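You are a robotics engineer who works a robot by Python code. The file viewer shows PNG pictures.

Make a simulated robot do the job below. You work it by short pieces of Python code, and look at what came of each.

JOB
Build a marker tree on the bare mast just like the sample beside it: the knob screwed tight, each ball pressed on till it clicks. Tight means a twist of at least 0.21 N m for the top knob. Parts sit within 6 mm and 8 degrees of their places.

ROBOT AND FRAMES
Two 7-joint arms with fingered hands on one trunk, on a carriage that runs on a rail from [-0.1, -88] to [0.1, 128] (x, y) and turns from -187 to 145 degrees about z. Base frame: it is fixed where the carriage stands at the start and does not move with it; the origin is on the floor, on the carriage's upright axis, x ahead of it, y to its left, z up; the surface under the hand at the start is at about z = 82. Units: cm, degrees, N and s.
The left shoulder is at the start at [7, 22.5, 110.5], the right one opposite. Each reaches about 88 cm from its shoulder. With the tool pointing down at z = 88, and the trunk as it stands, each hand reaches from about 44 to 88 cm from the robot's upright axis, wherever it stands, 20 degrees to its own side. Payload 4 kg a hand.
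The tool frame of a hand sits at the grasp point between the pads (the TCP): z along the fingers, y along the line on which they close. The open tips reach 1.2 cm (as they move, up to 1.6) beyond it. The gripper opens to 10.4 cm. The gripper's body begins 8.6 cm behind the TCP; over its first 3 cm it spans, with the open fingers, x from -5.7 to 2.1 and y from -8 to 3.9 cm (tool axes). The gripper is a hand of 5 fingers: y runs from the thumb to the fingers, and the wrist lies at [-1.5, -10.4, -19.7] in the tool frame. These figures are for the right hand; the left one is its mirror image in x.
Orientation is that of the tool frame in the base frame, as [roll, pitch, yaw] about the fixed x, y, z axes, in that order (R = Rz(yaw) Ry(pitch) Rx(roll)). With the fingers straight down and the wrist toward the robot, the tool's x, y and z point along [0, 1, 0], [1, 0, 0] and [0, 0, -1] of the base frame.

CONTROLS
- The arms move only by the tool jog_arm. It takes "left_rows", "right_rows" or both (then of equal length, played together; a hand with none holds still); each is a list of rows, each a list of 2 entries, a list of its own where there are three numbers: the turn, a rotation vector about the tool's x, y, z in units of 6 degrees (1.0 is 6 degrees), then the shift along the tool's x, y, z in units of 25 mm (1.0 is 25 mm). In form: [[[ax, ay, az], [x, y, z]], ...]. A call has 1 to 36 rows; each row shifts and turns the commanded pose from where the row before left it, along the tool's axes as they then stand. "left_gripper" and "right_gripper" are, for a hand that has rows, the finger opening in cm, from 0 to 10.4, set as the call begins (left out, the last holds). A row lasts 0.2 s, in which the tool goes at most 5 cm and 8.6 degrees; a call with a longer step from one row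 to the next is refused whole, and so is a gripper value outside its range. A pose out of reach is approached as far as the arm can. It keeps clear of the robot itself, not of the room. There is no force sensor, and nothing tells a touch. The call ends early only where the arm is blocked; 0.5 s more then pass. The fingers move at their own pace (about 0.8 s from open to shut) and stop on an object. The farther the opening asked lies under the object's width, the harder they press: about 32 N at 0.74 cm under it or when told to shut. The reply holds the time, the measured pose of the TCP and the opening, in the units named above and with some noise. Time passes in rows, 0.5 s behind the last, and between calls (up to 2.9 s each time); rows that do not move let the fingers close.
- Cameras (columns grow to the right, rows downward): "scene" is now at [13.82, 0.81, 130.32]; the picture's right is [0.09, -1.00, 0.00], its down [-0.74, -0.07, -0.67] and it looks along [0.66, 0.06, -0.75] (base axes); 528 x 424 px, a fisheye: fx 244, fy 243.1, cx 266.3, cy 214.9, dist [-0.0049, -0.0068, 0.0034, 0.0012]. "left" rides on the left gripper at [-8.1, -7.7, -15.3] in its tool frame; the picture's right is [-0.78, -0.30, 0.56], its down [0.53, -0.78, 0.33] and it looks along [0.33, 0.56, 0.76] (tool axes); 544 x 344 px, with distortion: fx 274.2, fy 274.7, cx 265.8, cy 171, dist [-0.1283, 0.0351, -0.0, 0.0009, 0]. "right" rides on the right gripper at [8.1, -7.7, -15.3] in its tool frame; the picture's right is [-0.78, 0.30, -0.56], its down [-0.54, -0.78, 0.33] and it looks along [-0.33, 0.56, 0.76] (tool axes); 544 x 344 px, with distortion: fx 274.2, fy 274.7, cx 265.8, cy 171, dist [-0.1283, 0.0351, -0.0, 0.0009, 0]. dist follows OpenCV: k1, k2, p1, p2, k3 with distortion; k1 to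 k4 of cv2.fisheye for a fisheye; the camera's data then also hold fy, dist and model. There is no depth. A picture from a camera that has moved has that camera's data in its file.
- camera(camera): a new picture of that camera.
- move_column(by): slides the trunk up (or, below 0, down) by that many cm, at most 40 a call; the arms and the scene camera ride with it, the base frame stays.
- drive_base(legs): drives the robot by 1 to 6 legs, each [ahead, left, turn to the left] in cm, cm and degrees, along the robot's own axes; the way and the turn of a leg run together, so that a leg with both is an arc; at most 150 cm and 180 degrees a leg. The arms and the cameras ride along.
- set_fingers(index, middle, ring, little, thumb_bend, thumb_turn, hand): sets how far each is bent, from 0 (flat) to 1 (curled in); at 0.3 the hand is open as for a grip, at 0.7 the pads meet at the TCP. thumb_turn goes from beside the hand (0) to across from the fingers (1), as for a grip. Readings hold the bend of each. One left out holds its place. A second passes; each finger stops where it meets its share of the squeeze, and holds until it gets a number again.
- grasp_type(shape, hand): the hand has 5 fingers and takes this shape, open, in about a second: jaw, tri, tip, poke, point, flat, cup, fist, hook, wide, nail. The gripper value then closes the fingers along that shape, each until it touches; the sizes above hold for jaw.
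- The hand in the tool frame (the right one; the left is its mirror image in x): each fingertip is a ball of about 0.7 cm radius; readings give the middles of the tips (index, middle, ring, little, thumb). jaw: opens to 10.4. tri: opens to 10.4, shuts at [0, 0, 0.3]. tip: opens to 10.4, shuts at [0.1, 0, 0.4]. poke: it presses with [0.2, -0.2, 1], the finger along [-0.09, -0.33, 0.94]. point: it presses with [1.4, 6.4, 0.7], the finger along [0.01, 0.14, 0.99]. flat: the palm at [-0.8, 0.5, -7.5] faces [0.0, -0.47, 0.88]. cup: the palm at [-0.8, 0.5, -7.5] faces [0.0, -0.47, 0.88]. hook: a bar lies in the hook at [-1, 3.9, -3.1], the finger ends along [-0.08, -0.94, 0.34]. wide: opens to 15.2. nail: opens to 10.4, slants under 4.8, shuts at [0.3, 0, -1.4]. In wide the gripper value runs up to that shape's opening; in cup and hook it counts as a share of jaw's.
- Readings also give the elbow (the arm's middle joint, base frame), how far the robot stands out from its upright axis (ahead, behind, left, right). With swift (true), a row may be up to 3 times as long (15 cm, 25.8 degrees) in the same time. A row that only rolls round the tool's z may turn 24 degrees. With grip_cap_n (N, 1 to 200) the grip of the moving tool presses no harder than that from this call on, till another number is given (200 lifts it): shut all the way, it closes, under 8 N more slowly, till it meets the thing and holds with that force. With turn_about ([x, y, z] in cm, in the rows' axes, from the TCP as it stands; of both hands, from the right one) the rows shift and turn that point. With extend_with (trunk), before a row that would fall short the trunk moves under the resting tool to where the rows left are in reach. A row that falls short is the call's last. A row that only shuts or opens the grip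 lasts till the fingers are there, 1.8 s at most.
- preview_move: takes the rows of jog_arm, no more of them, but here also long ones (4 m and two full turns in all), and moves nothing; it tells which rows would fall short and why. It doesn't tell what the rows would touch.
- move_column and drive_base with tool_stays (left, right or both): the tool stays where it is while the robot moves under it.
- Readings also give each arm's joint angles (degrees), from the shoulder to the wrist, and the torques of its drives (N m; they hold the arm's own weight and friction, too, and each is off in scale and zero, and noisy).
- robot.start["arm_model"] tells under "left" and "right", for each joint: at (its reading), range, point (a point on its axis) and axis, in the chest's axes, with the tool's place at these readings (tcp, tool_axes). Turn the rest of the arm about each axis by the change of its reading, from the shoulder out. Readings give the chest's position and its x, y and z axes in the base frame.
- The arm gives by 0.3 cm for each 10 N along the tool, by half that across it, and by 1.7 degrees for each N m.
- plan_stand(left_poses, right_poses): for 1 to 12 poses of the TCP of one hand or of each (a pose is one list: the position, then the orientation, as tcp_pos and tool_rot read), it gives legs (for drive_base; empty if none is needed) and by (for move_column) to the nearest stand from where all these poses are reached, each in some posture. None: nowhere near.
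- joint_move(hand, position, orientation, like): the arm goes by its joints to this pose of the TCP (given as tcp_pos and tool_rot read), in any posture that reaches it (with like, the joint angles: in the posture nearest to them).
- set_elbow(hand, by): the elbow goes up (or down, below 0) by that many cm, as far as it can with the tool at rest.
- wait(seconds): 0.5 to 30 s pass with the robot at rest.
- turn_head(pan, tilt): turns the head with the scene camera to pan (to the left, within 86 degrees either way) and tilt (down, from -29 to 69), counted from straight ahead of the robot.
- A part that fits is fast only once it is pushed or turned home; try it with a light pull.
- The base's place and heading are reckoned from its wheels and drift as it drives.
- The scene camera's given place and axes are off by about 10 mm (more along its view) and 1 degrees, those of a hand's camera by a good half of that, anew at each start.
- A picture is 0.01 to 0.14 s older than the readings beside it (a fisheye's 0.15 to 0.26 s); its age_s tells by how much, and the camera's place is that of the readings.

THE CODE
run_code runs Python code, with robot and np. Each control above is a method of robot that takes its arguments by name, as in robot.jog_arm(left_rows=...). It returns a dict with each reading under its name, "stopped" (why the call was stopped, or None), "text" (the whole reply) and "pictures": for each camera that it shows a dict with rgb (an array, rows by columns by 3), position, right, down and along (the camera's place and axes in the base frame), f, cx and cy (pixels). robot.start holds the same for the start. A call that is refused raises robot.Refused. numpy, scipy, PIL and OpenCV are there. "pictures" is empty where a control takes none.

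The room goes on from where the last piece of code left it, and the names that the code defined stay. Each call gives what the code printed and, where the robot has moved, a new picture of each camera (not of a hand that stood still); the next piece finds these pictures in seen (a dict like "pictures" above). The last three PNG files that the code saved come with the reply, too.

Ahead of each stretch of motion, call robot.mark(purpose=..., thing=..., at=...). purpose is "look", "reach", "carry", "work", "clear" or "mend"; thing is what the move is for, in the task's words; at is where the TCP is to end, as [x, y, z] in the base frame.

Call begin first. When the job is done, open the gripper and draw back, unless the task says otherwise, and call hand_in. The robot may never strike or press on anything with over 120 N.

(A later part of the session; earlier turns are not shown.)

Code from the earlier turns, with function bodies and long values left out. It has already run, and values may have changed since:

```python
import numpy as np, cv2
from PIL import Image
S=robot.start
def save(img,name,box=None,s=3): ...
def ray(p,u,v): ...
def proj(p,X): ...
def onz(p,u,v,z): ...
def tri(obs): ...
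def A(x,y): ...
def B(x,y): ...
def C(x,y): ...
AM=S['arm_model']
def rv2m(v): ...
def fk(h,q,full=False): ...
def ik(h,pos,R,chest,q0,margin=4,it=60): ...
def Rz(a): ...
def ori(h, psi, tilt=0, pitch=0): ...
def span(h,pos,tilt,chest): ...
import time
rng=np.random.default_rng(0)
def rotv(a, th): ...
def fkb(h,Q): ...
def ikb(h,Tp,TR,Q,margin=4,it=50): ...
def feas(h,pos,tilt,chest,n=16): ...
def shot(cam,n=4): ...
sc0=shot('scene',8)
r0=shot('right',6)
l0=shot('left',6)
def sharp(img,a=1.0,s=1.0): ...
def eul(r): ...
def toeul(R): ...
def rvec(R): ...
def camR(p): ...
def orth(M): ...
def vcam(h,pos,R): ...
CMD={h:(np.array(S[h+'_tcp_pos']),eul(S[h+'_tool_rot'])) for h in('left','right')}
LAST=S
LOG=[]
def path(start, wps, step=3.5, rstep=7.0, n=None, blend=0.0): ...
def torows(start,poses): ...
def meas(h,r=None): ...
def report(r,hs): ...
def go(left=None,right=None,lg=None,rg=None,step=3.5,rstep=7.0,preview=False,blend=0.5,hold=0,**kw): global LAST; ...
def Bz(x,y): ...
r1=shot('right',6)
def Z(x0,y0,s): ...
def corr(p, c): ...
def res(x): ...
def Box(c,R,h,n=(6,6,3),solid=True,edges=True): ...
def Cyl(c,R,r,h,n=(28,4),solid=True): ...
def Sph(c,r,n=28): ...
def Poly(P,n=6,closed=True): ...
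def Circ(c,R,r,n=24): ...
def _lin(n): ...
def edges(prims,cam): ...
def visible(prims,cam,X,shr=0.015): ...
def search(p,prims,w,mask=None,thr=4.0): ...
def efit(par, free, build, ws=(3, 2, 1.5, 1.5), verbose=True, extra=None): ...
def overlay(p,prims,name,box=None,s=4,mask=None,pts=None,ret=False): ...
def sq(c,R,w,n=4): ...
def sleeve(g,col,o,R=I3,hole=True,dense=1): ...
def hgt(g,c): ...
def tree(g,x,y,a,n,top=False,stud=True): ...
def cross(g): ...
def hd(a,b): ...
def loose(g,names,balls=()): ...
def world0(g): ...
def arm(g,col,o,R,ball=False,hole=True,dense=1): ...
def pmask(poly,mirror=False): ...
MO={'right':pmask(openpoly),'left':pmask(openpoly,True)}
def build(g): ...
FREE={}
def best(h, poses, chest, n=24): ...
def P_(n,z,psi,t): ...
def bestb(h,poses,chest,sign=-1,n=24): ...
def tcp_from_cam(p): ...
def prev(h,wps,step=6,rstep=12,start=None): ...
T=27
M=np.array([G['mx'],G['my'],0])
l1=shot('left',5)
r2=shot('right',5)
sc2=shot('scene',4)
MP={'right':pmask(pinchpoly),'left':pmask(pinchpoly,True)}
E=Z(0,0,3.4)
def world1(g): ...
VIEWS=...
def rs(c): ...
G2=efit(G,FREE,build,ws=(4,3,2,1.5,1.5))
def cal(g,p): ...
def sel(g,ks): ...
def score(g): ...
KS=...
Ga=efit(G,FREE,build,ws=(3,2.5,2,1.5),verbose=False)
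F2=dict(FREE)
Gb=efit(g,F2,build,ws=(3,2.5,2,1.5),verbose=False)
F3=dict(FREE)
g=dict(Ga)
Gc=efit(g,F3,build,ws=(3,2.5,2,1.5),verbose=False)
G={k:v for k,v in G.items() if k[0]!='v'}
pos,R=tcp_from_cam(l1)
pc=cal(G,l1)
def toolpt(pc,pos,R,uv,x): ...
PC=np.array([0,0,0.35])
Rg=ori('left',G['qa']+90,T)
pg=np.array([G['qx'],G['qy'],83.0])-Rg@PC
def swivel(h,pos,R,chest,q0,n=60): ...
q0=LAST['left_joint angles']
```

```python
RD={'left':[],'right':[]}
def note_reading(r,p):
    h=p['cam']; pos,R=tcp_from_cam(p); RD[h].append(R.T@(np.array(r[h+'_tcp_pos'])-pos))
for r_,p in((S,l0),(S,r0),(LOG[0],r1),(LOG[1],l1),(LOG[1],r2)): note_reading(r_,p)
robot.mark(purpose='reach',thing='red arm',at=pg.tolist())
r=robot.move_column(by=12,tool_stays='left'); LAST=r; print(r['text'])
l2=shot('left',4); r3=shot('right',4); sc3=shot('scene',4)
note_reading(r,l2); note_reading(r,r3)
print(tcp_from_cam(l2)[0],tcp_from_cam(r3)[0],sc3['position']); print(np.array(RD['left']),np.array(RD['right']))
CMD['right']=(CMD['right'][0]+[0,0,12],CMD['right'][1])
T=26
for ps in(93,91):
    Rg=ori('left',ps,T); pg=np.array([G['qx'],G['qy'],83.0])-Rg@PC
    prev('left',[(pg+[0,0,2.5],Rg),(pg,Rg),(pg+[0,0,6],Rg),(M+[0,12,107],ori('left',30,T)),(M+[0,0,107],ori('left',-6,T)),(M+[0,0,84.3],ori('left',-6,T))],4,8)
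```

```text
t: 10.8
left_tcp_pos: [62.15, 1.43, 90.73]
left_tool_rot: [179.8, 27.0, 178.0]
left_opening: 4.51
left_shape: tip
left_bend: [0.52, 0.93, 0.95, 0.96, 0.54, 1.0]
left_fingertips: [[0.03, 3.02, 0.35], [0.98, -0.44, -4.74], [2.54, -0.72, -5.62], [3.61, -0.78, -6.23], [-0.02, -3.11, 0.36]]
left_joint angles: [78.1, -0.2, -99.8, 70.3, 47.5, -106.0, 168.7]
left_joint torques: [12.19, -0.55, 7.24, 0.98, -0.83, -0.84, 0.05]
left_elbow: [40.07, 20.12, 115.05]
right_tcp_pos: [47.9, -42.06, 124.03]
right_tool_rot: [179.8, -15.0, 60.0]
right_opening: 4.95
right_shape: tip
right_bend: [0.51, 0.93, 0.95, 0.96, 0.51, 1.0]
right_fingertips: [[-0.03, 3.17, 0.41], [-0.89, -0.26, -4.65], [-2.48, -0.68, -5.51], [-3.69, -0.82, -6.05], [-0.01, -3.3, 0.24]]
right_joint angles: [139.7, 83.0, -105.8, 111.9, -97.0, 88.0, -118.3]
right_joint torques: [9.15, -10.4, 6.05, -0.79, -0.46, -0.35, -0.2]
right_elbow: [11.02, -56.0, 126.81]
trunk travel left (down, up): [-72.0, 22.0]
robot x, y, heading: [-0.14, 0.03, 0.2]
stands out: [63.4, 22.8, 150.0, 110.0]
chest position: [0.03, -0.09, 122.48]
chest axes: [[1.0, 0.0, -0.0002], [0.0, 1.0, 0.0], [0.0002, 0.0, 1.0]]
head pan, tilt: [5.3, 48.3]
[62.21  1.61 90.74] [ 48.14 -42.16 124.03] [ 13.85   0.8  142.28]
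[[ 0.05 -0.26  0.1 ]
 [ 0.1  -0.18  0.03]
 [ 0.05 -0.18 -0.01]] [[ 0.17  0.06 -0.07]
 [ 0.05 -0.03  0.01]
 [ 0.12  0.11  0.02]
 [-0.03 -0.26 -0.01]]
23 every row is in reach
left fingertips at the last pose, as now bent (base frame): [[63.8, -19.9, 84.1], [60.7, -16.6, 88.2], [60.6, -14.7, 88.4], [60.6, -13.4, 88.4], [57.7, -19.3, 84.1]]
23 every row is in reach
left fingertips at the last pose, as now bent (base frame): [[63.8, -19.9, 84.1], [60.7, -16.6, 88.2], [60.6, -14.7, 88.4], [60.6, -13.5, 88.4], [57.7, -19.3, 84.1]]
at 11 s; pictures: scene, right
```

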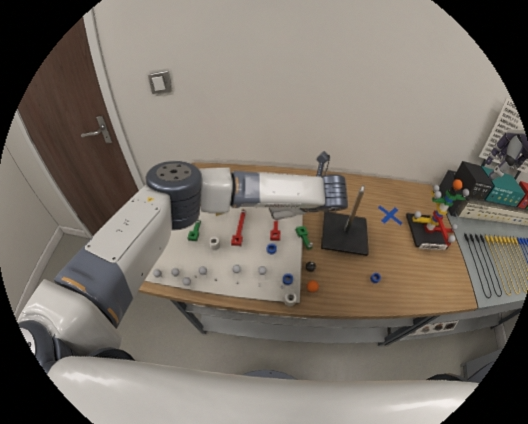

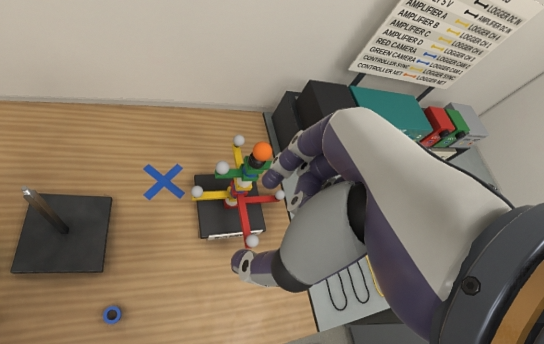

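```python
TOFF={'left':np.array([0.06,-0.2,0.04]),'right':np.array([0.08,-0.02,-0.01])}
def true_pose(p):
    pos,R=tcp_from_cam(p); return pos+R@TOFF[p['cam']],R
def sync(p,rot=False):
    pos,R=true_pose(p); h=p['cam']; CMD[h]=(pos,R if rot else CMD[h][1])
sync(l2); sync(r3)
Rg=ori('left',92.5,T); pg=np.array([G['qx'],G['qy'],83.0])-Rg@PC
r=go(left=[(pg+[0,0,1.8],Rg)],step=2.5)
l3=shot('left',4); sc4=shot('scene',4); note_reading(r,l3); print(true_pose(l3)[0],CMD['left'][0])
pos,R=true_pose(l3)
tips=[pos+R@np.array(t) for t in np.array(r['left_fingertips'])[[0,4]]]
overlay(cal(G,l3),world1(G),'a.png',(150,80,470,344),4,None,tips); overlay(cal(G,sc4),world1(G),'b.png',(220,170,400,310),6)
```

```text
left t 12.1 tcp [57.13  3.15 85.18] err [-0.16  0.14  0.07] rot err [ 0.01 -0.2   0.  ] open 4.51 q [65.0, 2.9, -92.0, 75.9, 35.5, -113.4, 172.5]
[57.3   3.11 85.16] [57.29  3.01 85.11]
at 12 s; pictures: scene, left, a.png, b.png
```

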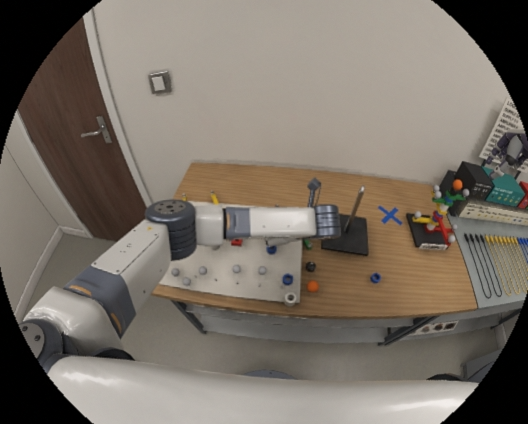

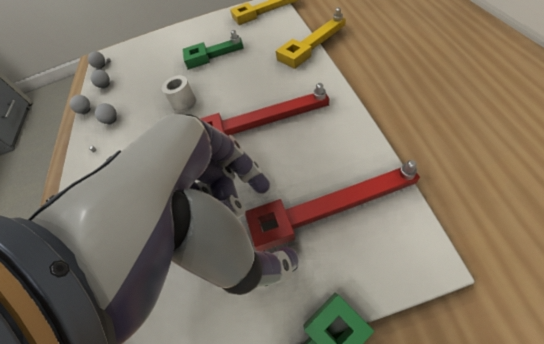

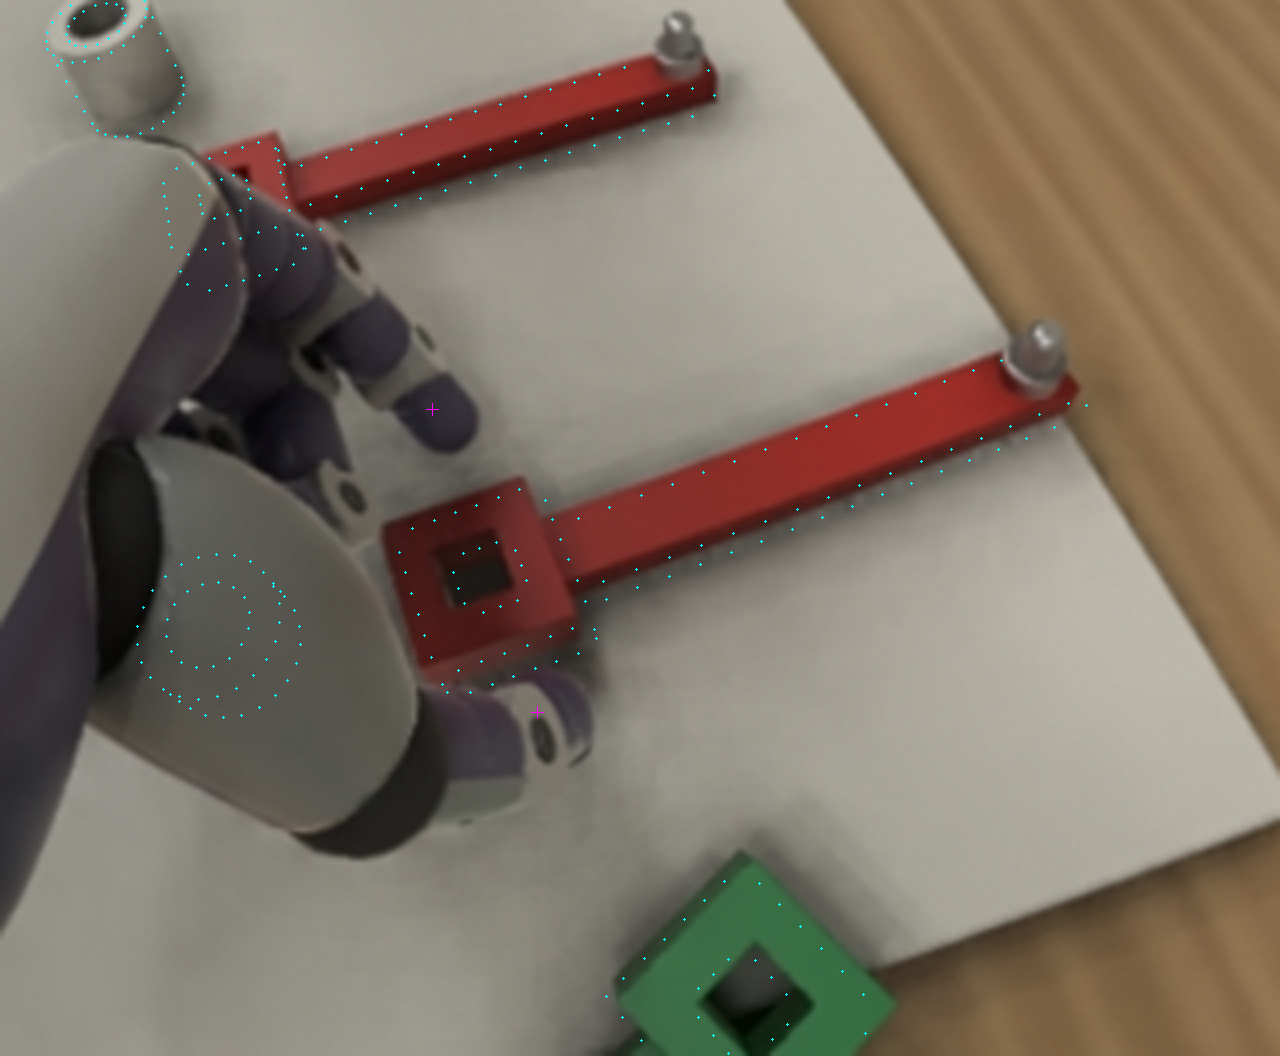

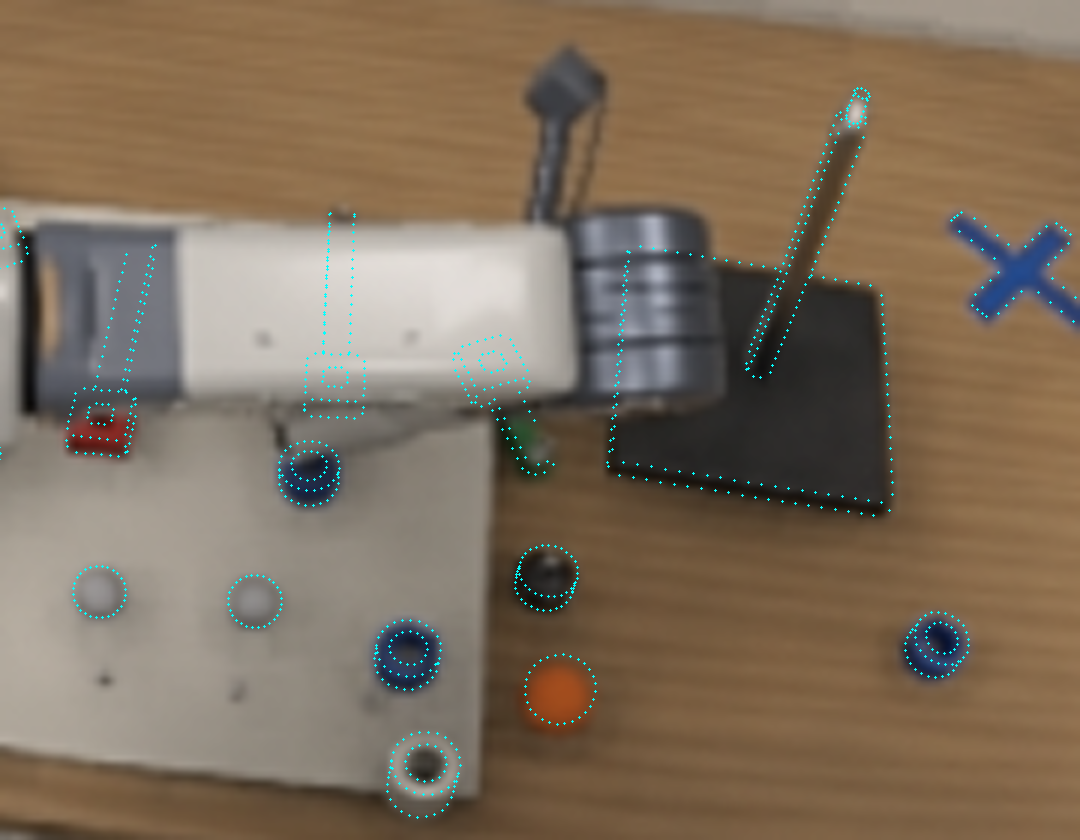

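```python
for n,p in dict(l2=l2,l3=l3,r3=r3,sc3=sc3).items(): p['id']=n
msc3=np.zeros((424,528),bool); msc3[:212,:350]=True; msc3[:,:205]=True; msc3[:222,260:305]=True; msc3[:185,480:]=True
VIEWS=[(sc0,world0,None),(r0,world0,MO['right']),(l0,world0,MO['left']),(r1,world0,MO['right']),(l1,world1,MP['left']),(r2,world1,MP['right']),(l3,world1,MP['left']),(r3,world1,MP['right']),(sc3,world1,msc3)]
def addviews(F,g,views,sp=0.06,sr=0.1):
    F=dict(F); g=dict(g)
    for p,_,_ in views:
        for i in range(6): k='v%s%d'%(p['id'],i); F[k]=(0,sp if i<3 else sr); g.setdefault(k,0.)
    return F,g
F3,g=addviews(FREE,G,VIEWS)
t0=time.time(); G3=efit(g,F3,build,ws=(4,3,2,1.5),verbose=False); print(time.time()-t0,score(G3),sel(G3,KS))
for p,_,_ in VIEWS: print(p['id'],np.array([G3['v%s%d'%(p['id'],i)] for i in range(6)]))
print(sel(G3,'mw ow hw so si mh sh sr ph bh b0 br bz'.split()))
overlay(cal(G3,l3),world1(G3),'a.png',(150,0,470,344),3.6,None,tips)
```

```text
60.58988094329834 [0.227, 0.21, 0.103, 0.196, 0.126, 0.173, 0.109, 0.198, 0.226] zt=82.38 pa=7.43 Lr=11.55 Ly=8.51 Lg=5.53 hh=1.43 hb=1.39 hwh=2.86 mx=60.73 my=-19.19 ma=-5.90 qx=57.18 qy=3.11 qa=2.88 cs0=-0.20 cs1=0.38 cs2=-1.26 cs3=-0.40 cs4=-0.66 cs5=-1.13 cr0=0.20 cr1=0.32 cr2=-0.31 cr3=0.07 cr4=0.70 cr5=0.50 cl0=0.00 cl1=0.37 cl2=-0.46 cl3=-0.45 cl4=-0.29 cl5=-0.54
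sc0 [-0.    0.01  0.04 -0.02 -0.01 -0.02]
r0 [-0.   -0.05  0.05 -0.01  0.11 -0.  ]
l0 [ 0.01 -0.02  0.01  0.   -0.01 -0.03]
r1 [-0.01  0.04  0.01 -0.01 -0.03  0.05]
l1 [ 0.02 -0.06  0.05  0.02 -0.04  0.01]
r2 [ 0.01 -0.02 -0.06  0.05 -0.05 -0.05]
l3 [-0.03  0.09 -0.08 -0.05  0.03 -0.01]
r3 [ 0.02  0.03 -0.01 -0.03  0.01  0.04]
sc3 [-0.   -0.   -0.04  0.01 -0.01 -0.  ]
mw=0.58 ow=0.61 hw=1.48 so=1.44 si=0.85 mh=18.04 sh=1.46 sr=0.34 ph=1.24 bh=0.94 b0=0.05 br=1.19 bz=2.78
at 12 s; pictures: a.png
```

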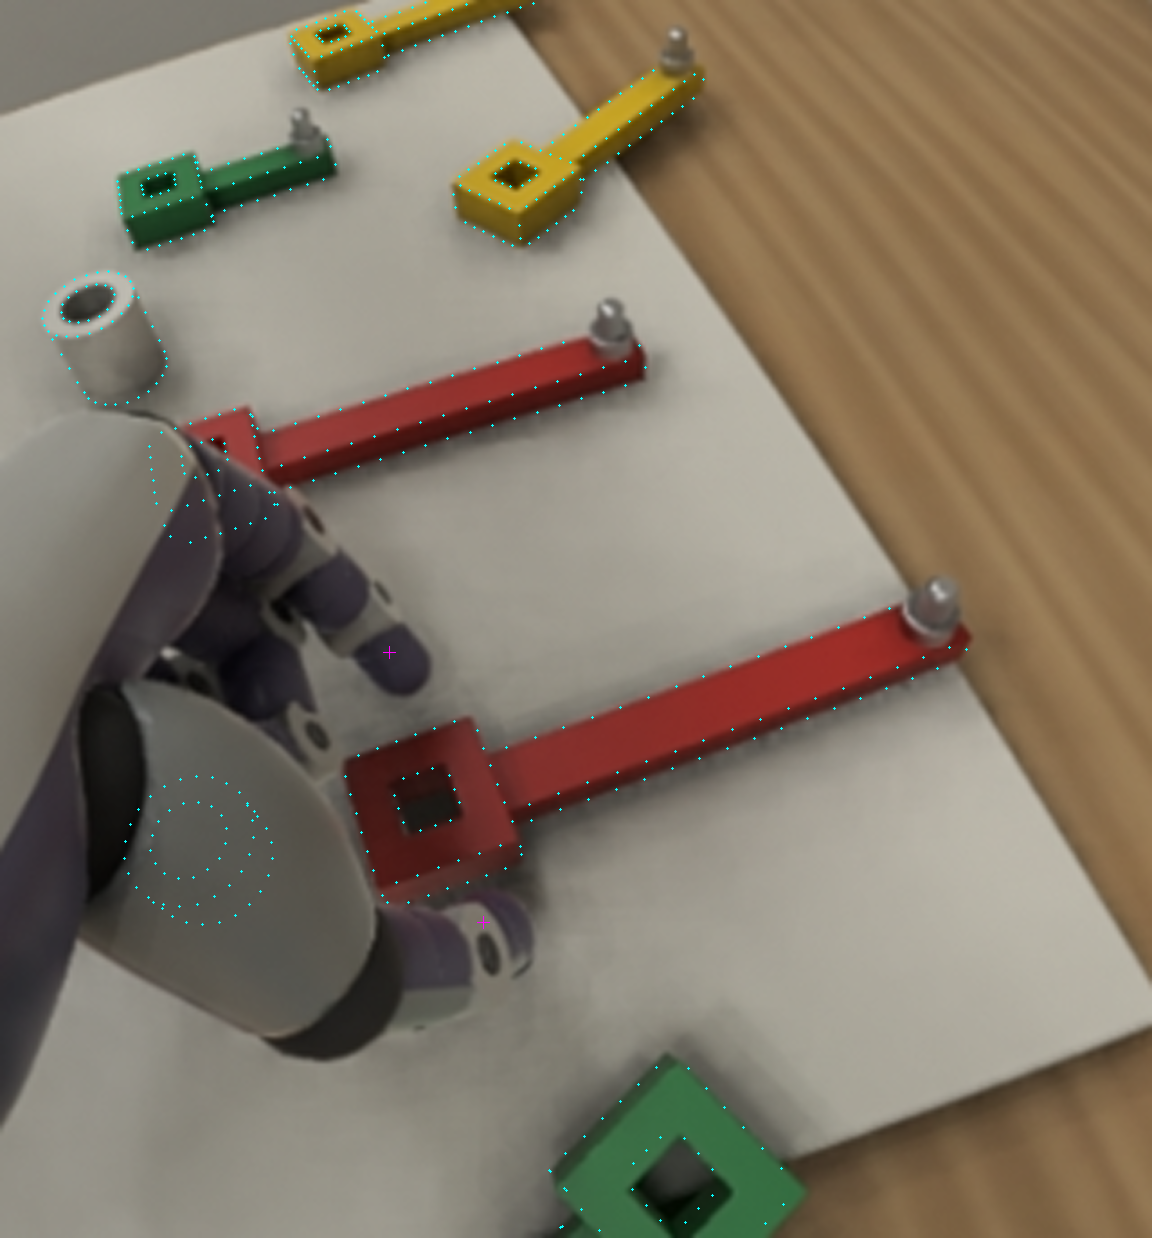

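```python
G=G3
Rg=ori('left',91.5,T); pg=np.array([G['qx'],G['qy'],83.15])-Rg@PC
sync(l3)
r=go(left=[(pg,Rg)],step=1.2)
def grip(h,w,rows=1,**kw):
    global LAST
    r=robot.jog_arm(**{h+'_rows':[[[0,0,0],[0,0,0]]]*rows,h+'_gripper':w},**kw); LAST=r; LOG.append(r); report(r,[h]); print(np.array(r[h+'_fingertips'])[[0,4]].tolist()); return r
r=grip('left',0,grip_cap_n=16)
l4=shot('left',4); note_reading(r,l4); print(true_pose(l4)[0],CMD['left'][0])
pos,R=true_pose(l4); tips=[pos+R@np.array(t) for t in np.array(r['left_fingertips'])[[0,4]]]; print(tips)
overlay(cal(G,l4),world1(G),'a.png',(180,110,470,330),4.5,None,tips)
```

```text
left t 13.2 tcp [56.91  3.07 83.97] err [-0.11 -0.03  0.51] rot err [-0.16 -0.5   0.21] open 4.58 q [63.8, 2.8, -92.7, 75.4, 34.1, -112.0, 172.7]
left t 14.0 tcp [56.89  3.11 84.  ] err [-0.13  0.01  0.54] rot err [ 0.11 -0.6   0.34] open 3.99 q [63.8, 2.8, -92.8, 75.4, 34.1, -112.1, 172.7]
[[-0.1, 2.7, 0.38], [-0.19, -2.67, 0.37]]
[57.09  2.87 84.03] [57.02  3.1  83.46]
[array([57.27,  5.58, 83.74]), array([57.5 ,  0.21, 83.77])]
at 14 s; pictures: scene, left, a.png
```

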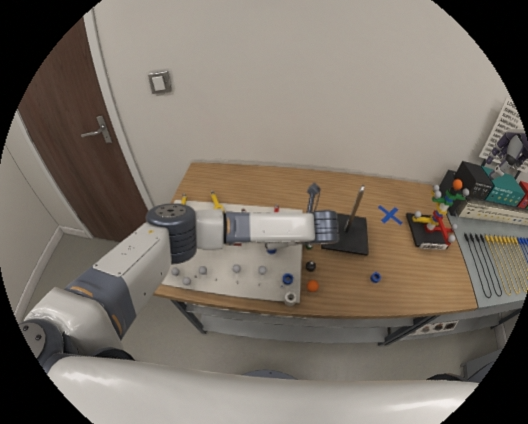

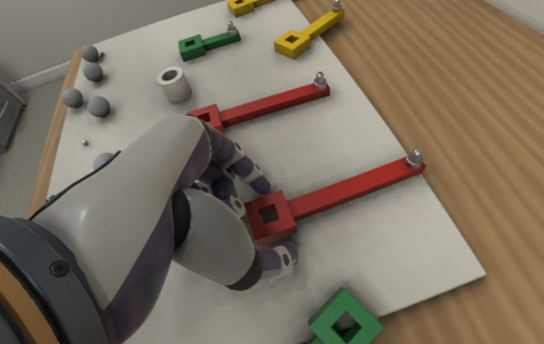

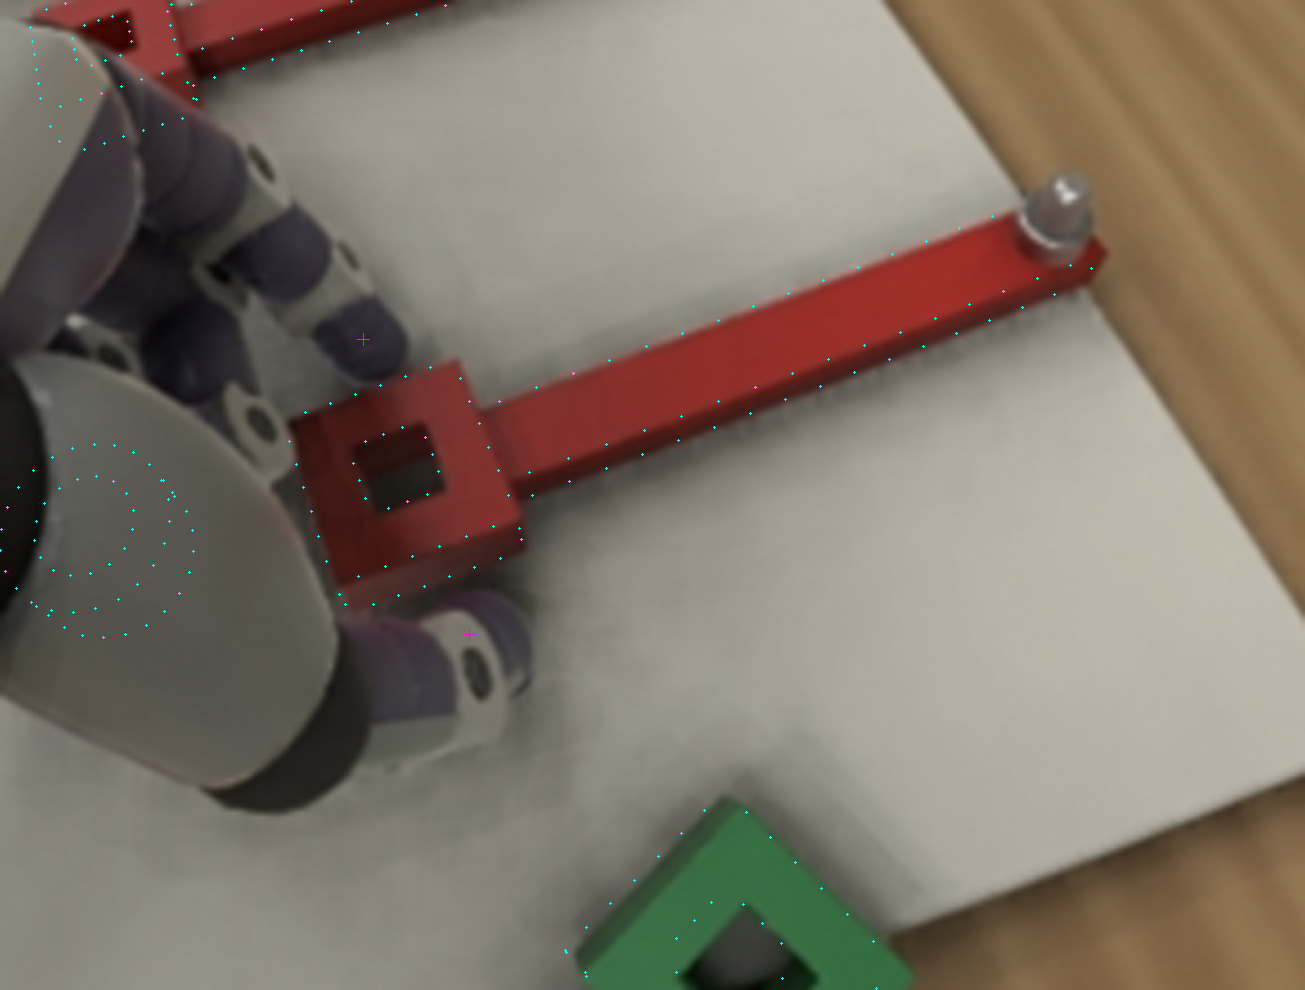

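```python
for r in LOG[-4:]: print(r['t'],r['left_joint torques'],r['left_bend'],r['left_fingertips'],r['chest position'])
print(LOG[-1]['text'][:400]); print(LOG[-2]['text'][:300])
def wrench(h,r,r0):
    q=r[h+'_joint angles']; p,Rt,pts,axs=fk(h,q,True)
    J=np.vstack([np.cross(axs,(p-pts)/100).T,axs.T]); d=np.array(r[h+'_joint torques'])-np.array(r0[h+'_joint torques'])
    return -np.linalg.lstsq(J.T,d,rcond=None)[0], -np.linalg.lstsq(J[:3].T,d,rcond=None)[0]
print(wrench('left',LOG[-2],LOG[-3]),wrench('left',LOG[-1],LOG[-3]))
sc5=shot('scene',6)
g=lambda im:(255*(im/255.)**0.6).astype(np.uint8)
save(np.hstack([g(sc4['rgb'][215:275,245:325]),g(sc5['rgb'][215:275,245:325])]),'a.png',None,9)
save(sharp(g(l4['rgb']),1.0),'b.png',(190,150,320,300),8)
```

```text
8.1 [12.59, -0.04, 7.93, -0.31, -0.72, -0.76, -0.03] [0.52, 0.93, 0.95, 0.96, 0.54, 1.0] [[0.03, 3.02, 0.35], [0.98, -0.44, -4.74], [2.54, -0.72, -5.62], [3.61, -0.78, -6.23], [-0.02, -3.11, 0.36]] [0.01, 0.0, 110.28]
12.1 [11.19, -2.38, 6.76, 2.07, -0.58, -0.79, 0.0] [0.52, 0.93, 0.95, 0.96, 0.54, 1.0] [[0.03, 3.02, 0.35], [0.98, -0.44, -4.74], [2.54, -0.72, -5.62], [3.61, -0.78, -6.23], [-0.02, -3.11, 0.36]] [-0.0, -0.09, 122.44]
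13.2 [8.29, -2.78, 4.87, 1.04, 0.58, 0.01, -0.22] [0.52, 0.93, 0.95, 0.96, 0.52, 1.0] [[-0.12, 2.99, 0.31], [0.98, -0.44, -4.74], [2.54, -0.72, -5.62], [3.61, -0.78, -6.23], [-0.09, -3.07, 0.18]] [-0.06, 0.08, 122.45]
14.0 [8.5, -3.22, 4.99, 1.05, 0.7, 0.27, -0.15] [0.54, 0.93, 0.95, 0.96, 0.55, 1.0] [[-0.1, 2.7, 0.38], [0.98, -0.44, -4.74], [2.54, -0.72, -5.62], [3.61, -0.78, -6.23], [-0.19, -2.67, 0.37]] [-0.1, 0.09, 122.44]
t: 14.0
left_tcp_pos: [56.89, 3.11, 84.0]
left_tool_rot: [179.9, 26.6, -178.2]
left_opening: 3.99
left_shape: tip
left_bend: [0.54, 0.93, 0.95, 0.96, 0.55, 1.0]
left_fingertips: [[-0.1, 2.7, 0.38], [0.98, -0.44, -4.74], [2.54, -0.72, -5.62], [3.61, -0.78, -6.23], [-0.19, -2.67, 0.37]]
left_joint angles: [63.8, 2.8, -92.8, 75.4, 34.1, -112.1, 172.7]
left_joint torques: [8.5, -3.22, 4.99, 1.05, 0.7,
t: 13.2
left_tcp_pos: [56.91, 3.07, 83.97]
left_tool_rot: [-179.8, 26.5, -178.2]
left_opening: 4.58
left_shape: tip
left_bend: [0.52, 0.93, 0.95, 0.96, 0.52, 1.0]
left_fingertips: [[-0.12, 2.99, 0.31], [0.98, -0.44, -4.74], [2.54, -0.72, -5.62], [3.61, -0.78, -6.23], [-0.09, -3.07, 0.18]]
left_joint
(array([-4.09,  4.39,  8.5 , -1.06, -0.51, -0.46]), array([-1.45,  1.42,  7.66])) (array([-5.11,  5.65,  8.77, -1.12, -0.63, -0.59]), array([-2.14,  2.29,  7.9 ]))
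at 14 s; pictures: a.png, b.png
```

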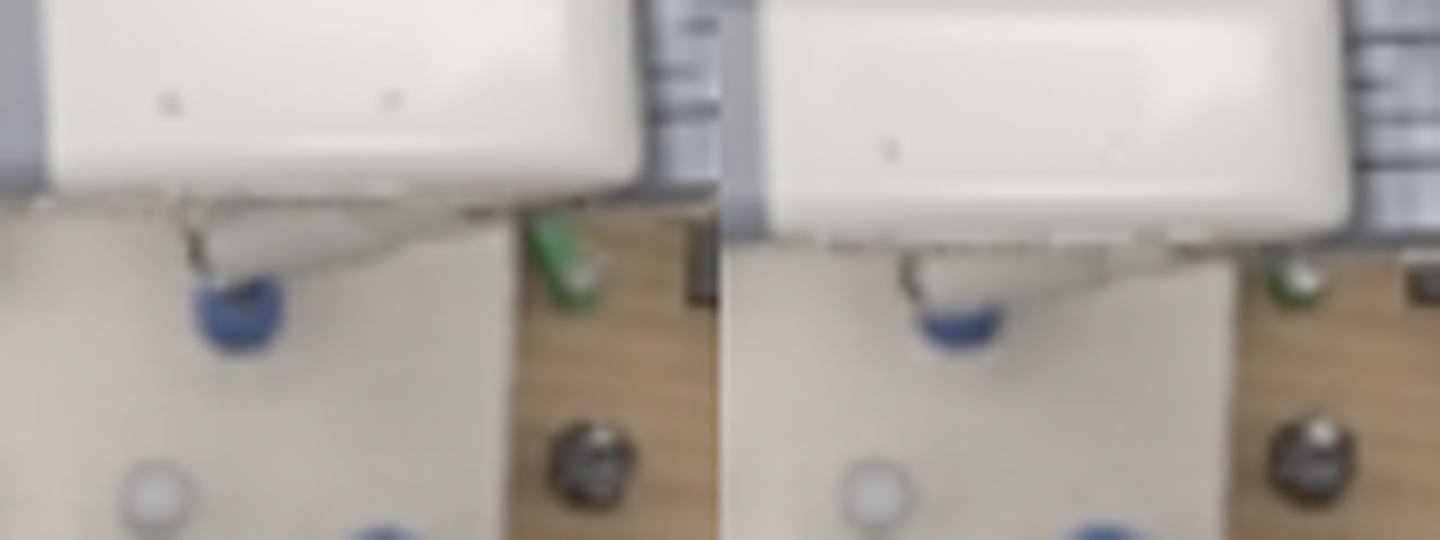

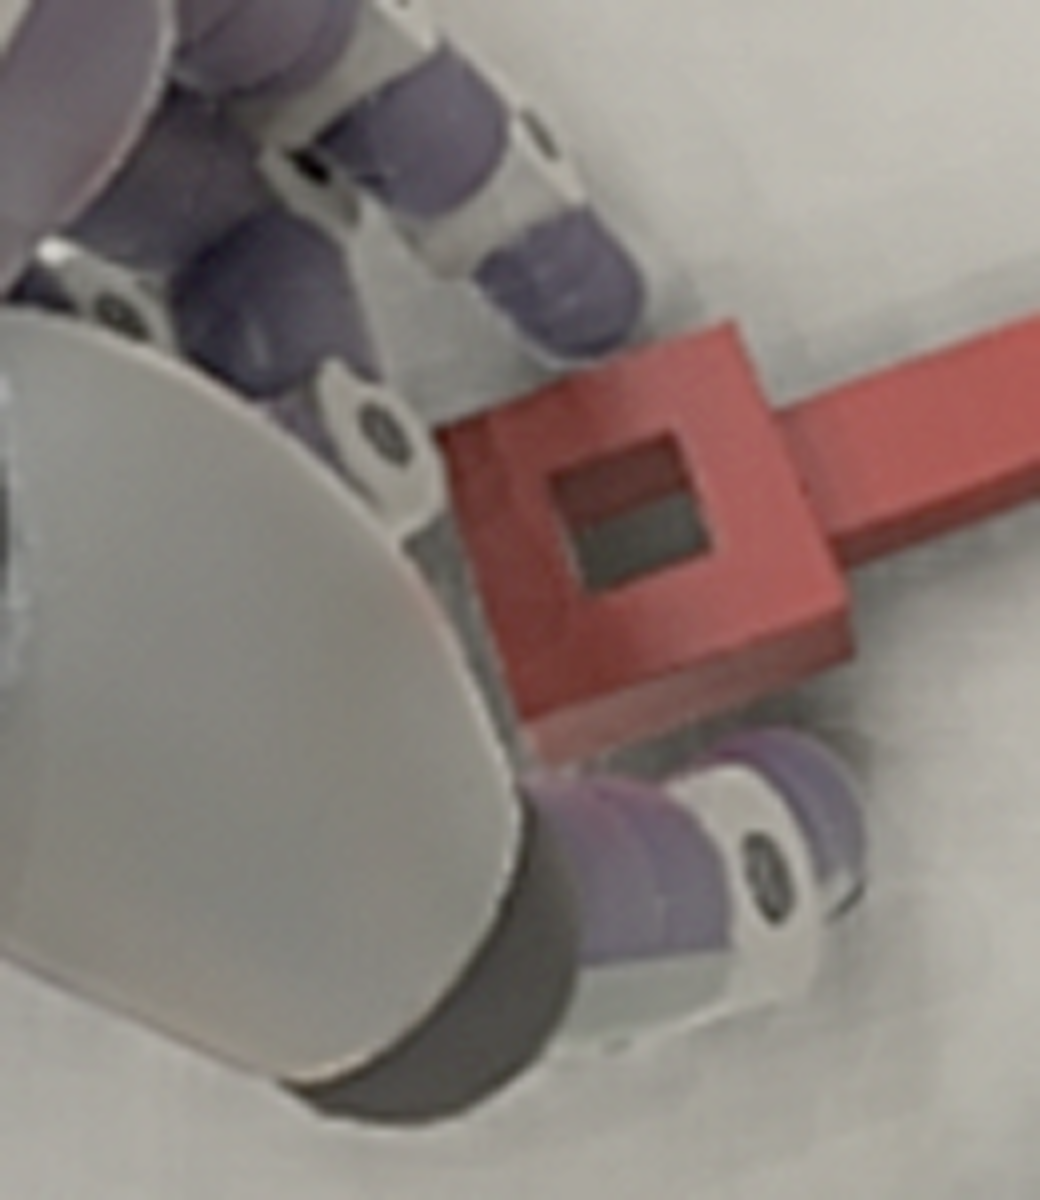

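```python
print({k:round(G3['_sd'][k],2) for k in ['zt','mx','my','cl0','cl1','cl2','cr0','cr1','cr2']})
l4['id']='l4'
VIEWS2=VIEWS+[(l4,world1,MP['left'])]
VIEWS=VIEWS2
F3,g=addviews(FREE,G,VIEWS)
F3['zt']=(82.95,0.02)
for k in [k for k in F3 if k[0]=='c' and k[1]!='s' and k[2] in '012']: F3[k]=(0,0.6)
G4=efit(g,F3,build,ws=(2,2),verbose=False); print(score(G4),sel(G4,KS))
for p,_,_ in VIEWS: print(p['id'],np.array([G4['v%s%d'%(p['id'],i)] for i in range(6)]))
ims=[]
for gg in(G3,G4):
    row=[]
    for p,rr,box in((l0,S,(230,125,330,335)),(l4,LOG[-1],(230,125,330,335)),(r0,S,(200,125,300,335)),(r2,LOG[1],(200,125,300,335))):
        h=p['cam']; pos,R=tcp_from_cam(p); q=dict(p); q.pop('id')
        row.append(overlay(cal(gg,q),[Sph(pos+R@np.array(t),0.7) for t in np.array(rr[h+'_fingertips'])[[0,4]]],'',box,3.5,ret=True))
    ims.append(np.hstack(row))
Image.fromarray(np.vstack(ims)).save('a.png')
```

```text
{'zt': np.float64(0.16), 'mx': np.float64(0.06), 'my': np.float64(0.06), 'cl0': np.float64(0.07), 'cl1': np.float64(0.08), 'cl2': np.float64(0.13), 'cr0': np.float64(0.09), 'cr1': np.float64(0.1), 'cr2': np.float64(0.1)}
[0.23, 0.239, 0.102, 0.193, 0.124, 0.175, 0.109, 0.203, 0.23, 0.122] zt=82.95 pa=7.41 Lr=11.51 Ly=8.48 Lg=5.51 hh=1.41 hb=1.40 hwh=2.85 mx=60.72 my=-19.20 ma=-5.80 qx=57.14 qy=3.02 qa=2.94 cs0=-0.04 cs1=0.04 cs2=-1.46 cs3=-0.40 cs4=-0.71 cs5=-1.18 cr0=0.38 cr1=0.10 cr2=-0.59 cr3=0.11 cr4=0.68 cr5=0.45 cl0=-0.11 cl1=0.17 cl2=-0.86 cl3=-0.46 cl4=-0.32 cl5=-0.62
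sc0 [-0.    0.    0.02 -0.01 -0.   -0.02]
r0 [ 0.04 -0.01  0.05 -0.04  0.15 -0.02]
l0 [ 0.01 -0.01  0.02 -0.01 -0.02 -0.01]
r1 [0.03 0.02 0.04 0.03 0.02 0.08]
l1 [ 0.04 -0.06  0.04  0.04 -0.04  0.03]
r2 [-0.04 -0.04 -0.09  0.06 -0.09 -0.06]
l3 [ 0.    0.09 -0.12 -0.03  0.02  0.02]
r3 [-0.03  0.03 -0.01 -0.03 -0.04  0.04]
sc3 [ 0.   -0.   -0.03  0.   -0.01 -0.  ]
l4 [-0.06 -0.01  0.05 -0.03  0.02 -0.09]
at 14 s; pictures: a.png
```

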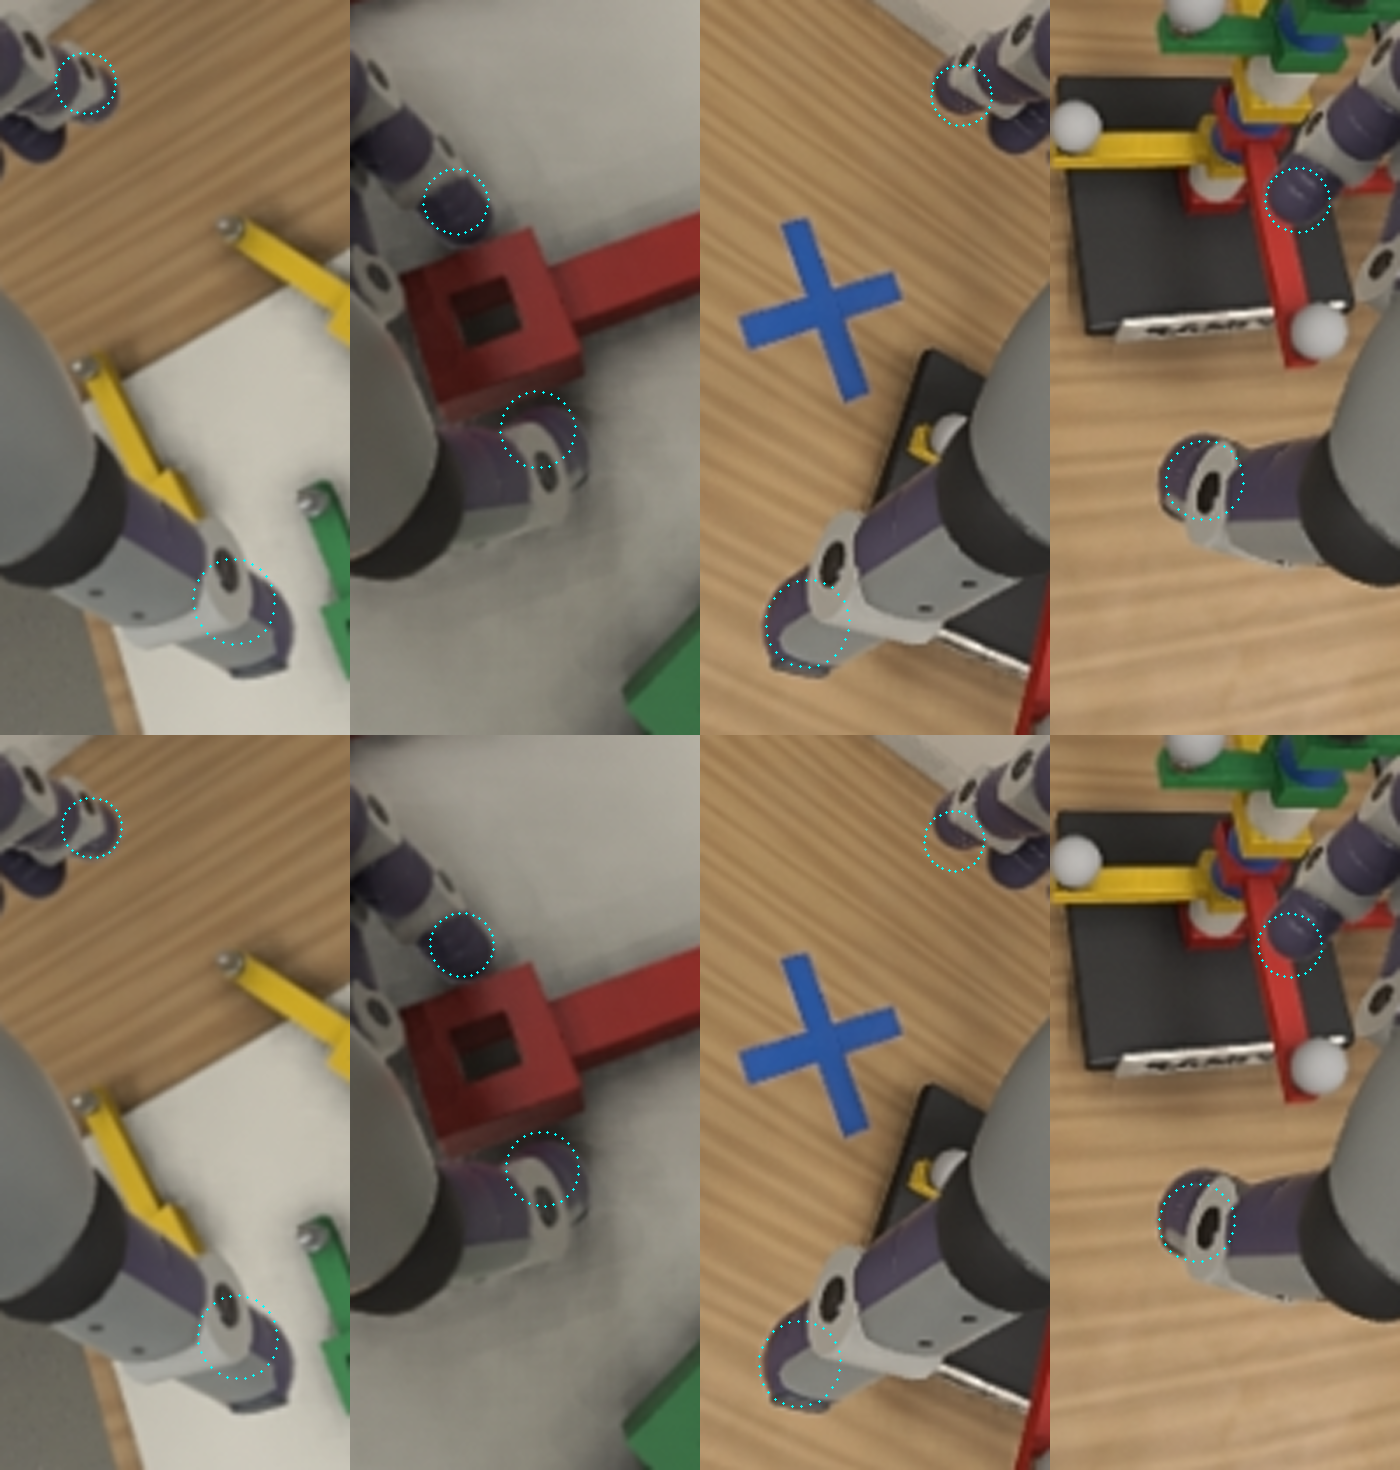

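```python
robot.mark(purpose='mend',thing='red arm',at=(pg+[0,0,0.72]).tolist())
r=go(left=[(CMD['left'][0]+[0,0,0.72],Rg)],step=1.0,lg=0,hold=2,grip_cap_n=16)
print(r['left_fingertips'],r['left_joint torques'])
l5=shot('left',4); note_reading(r,l5); print(true_pose(l5)[0],CMD['left'][0])
overlay(cal(G,l5),world1(G),'a.png',(180,110,470,330),4.5)
```

```text
left t 15.3 tcp [56.95  2.89 84.26] err [-0.07 -0.21  0.08] rot err [-0.18 -0.11  0.31] open 2.75 q [64.0, 2.9, -92.3, 75.8, 34.4, -112.5, 172.4]
[[-0.02, 1.91, 0.46], [0.83, -0.39, -5.66], [2.48, -0.62, -6.19], [3.61, -0.68, -6.88], [-0.03, -2.15, 0.25]] [10.97, -3.53, 6.43, 1.76, -0.69, -0.79, -0.01]
[57.18  2.92 84.13] [57.02  3.1  84.18]
at 15 s; pictures: scene, left, a.png
```

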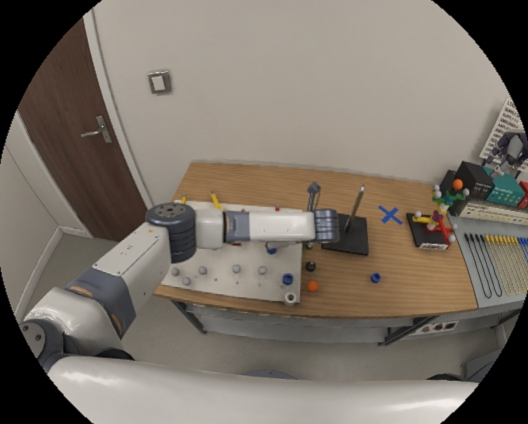

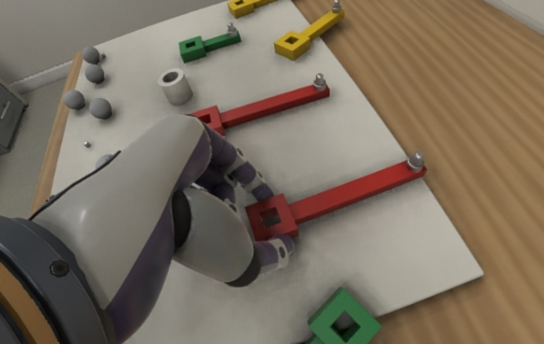

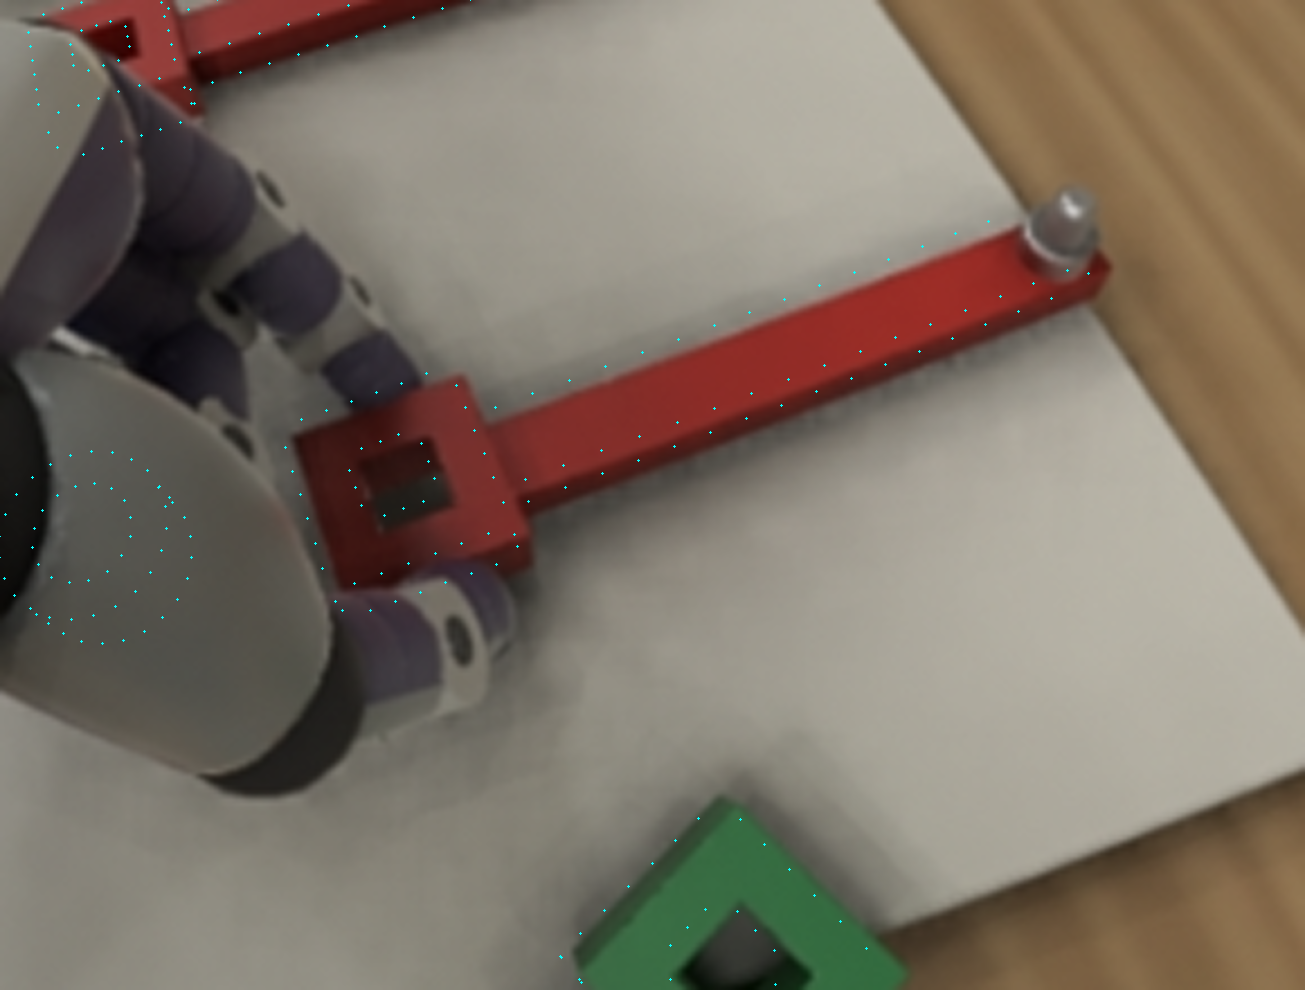

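```python
G=G4
gpoly=[(232,262),(234,238),(250,232),(270,232),(276,215),(284,196),(262,205),(250,198),(248,178),(272,150),(300,128),(335,102),(375,104),(560,215),(560,350),(425,350),(365,268),(300,292),(275,290),(240,278)]
MG={'right':pmask(gpoly),'left':pmask(gpoly,True)}
def held(g,kind,pose,dense=2):
    # part in the hand: nominal pose (tool frame) plus 6 small offsets
    pos,R=pose; o=pos+R@(g['_ho']+g['_hR']@[g['h0'],g['h1'],g['h2']]); Rp=R@g['_hR']@rv2m(np.radians([g['h3'],g['h4'],g['h5']]))
    return o,Rp
def part(g,kind,o,Rp,dense=2):
    return arm(g,kind,o,Rp,dense=dense) if kind in 'ryg' else sleeve(g,kind,o,Rp,dense=dense)
def sethold(g,pose,o,Rp):
    pos,R=pose; g['_ho']=R.T@(o-pos); g['_hR']=R.T@Rp
    for i in range(6): g['h%d'%i]=0.
H=dict(G); pose5=tcp_from_cam(l5)
sethold(H,pose5,np.array([G['qx']+0.05,G['qy']-0.25,G['zt']]),Rz(G['qa']))
HF={'h0':(0,.5),'h1':(0,.5),'h2':(0,.5),'h3':(0,3),'h4':(0,3),'h5':(0,3)}
H=efit(H,HF,lambda g:[(cal(g,l5),part(g,'r',*held(g,'r',pose5)),MG['left'])],ws=(4,3,2,1.5))
o,Rp=held(H,'r',pose5); print(o,toeul(Rp))
sethold(H,pose5,np.array([o[0],o[1],o[2]]),Rp); print(H['_ho'])
overlay(cal(H,l5),part(H,'r',o,Rp),'a.png',(180,110,470,330),4.5,MG['left'])
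M=np.array([G['mx'],G['my'],0]); ztop=G['zt']+G['ph']+G['mh']+G['sh']; print(ztop)
Rm=Rz(G['ma']-90-toeul(Rp)[2])@Rg; pm=M+[0,0,ztop+1.3]-Rm@H['_ho']; print(pm)
robot.mark(purpose='carry',thing='red arm',at=(pm-[0,0,20.8]).tolist())
r=go(left=[(CMD['left'][0]+[0,0,3.5],Rg,2.0),(np.array([58.5,-3,101]),ori('left',60,T)),(np.array([60.5,-13,107.5]),ori('left',15,T)),(pm,Rm,2.0)],step=3.5)
l6=shot('left',5); sc6=shot('scene',5); note_reading(r,l6); pose6=tcp_from_cam(l6); print(pose6[0])
pr=lambda g:tree(g,g['mx'],g['my'],g['ma'],0)+part(g,'r',*held(g,'r',pose6))
overlay(cal(H,l6),pr(H),'b.png',(180,110,470,344),4.5); overlay(cal(H,sc6),pr(H),'c.png',(310,150,420,260),8)
```

```text
n [142] med|r| 0.08 inl 0.96
h0=0.11(0.02) h1=0.01(0.06) h2=0.01(0.13) h3=-0.80(0.64) h4=0.69(0.62) h5=0.07(0.28)
[57.3   2.78 82.96] [-0.8   0.69  3.01]
[ 0.48 -0.34  1.14]
103.61319439183515
[ 61.07 -19.17 106.15]
left t 19.3 tcp [ 61.06 -19.27 106.2 ] err [-0.01 -0.1   0.05] rot err [-0.06 -0.45  0.03] open 2.62 q [86.8, 2.6, -84.1, 76.7, 56.8, -59.9, 82.0]
[ 61.31 -19.25 106.13]
at 19 s; pictures: scene, left, a.png, b.png, c.png
```

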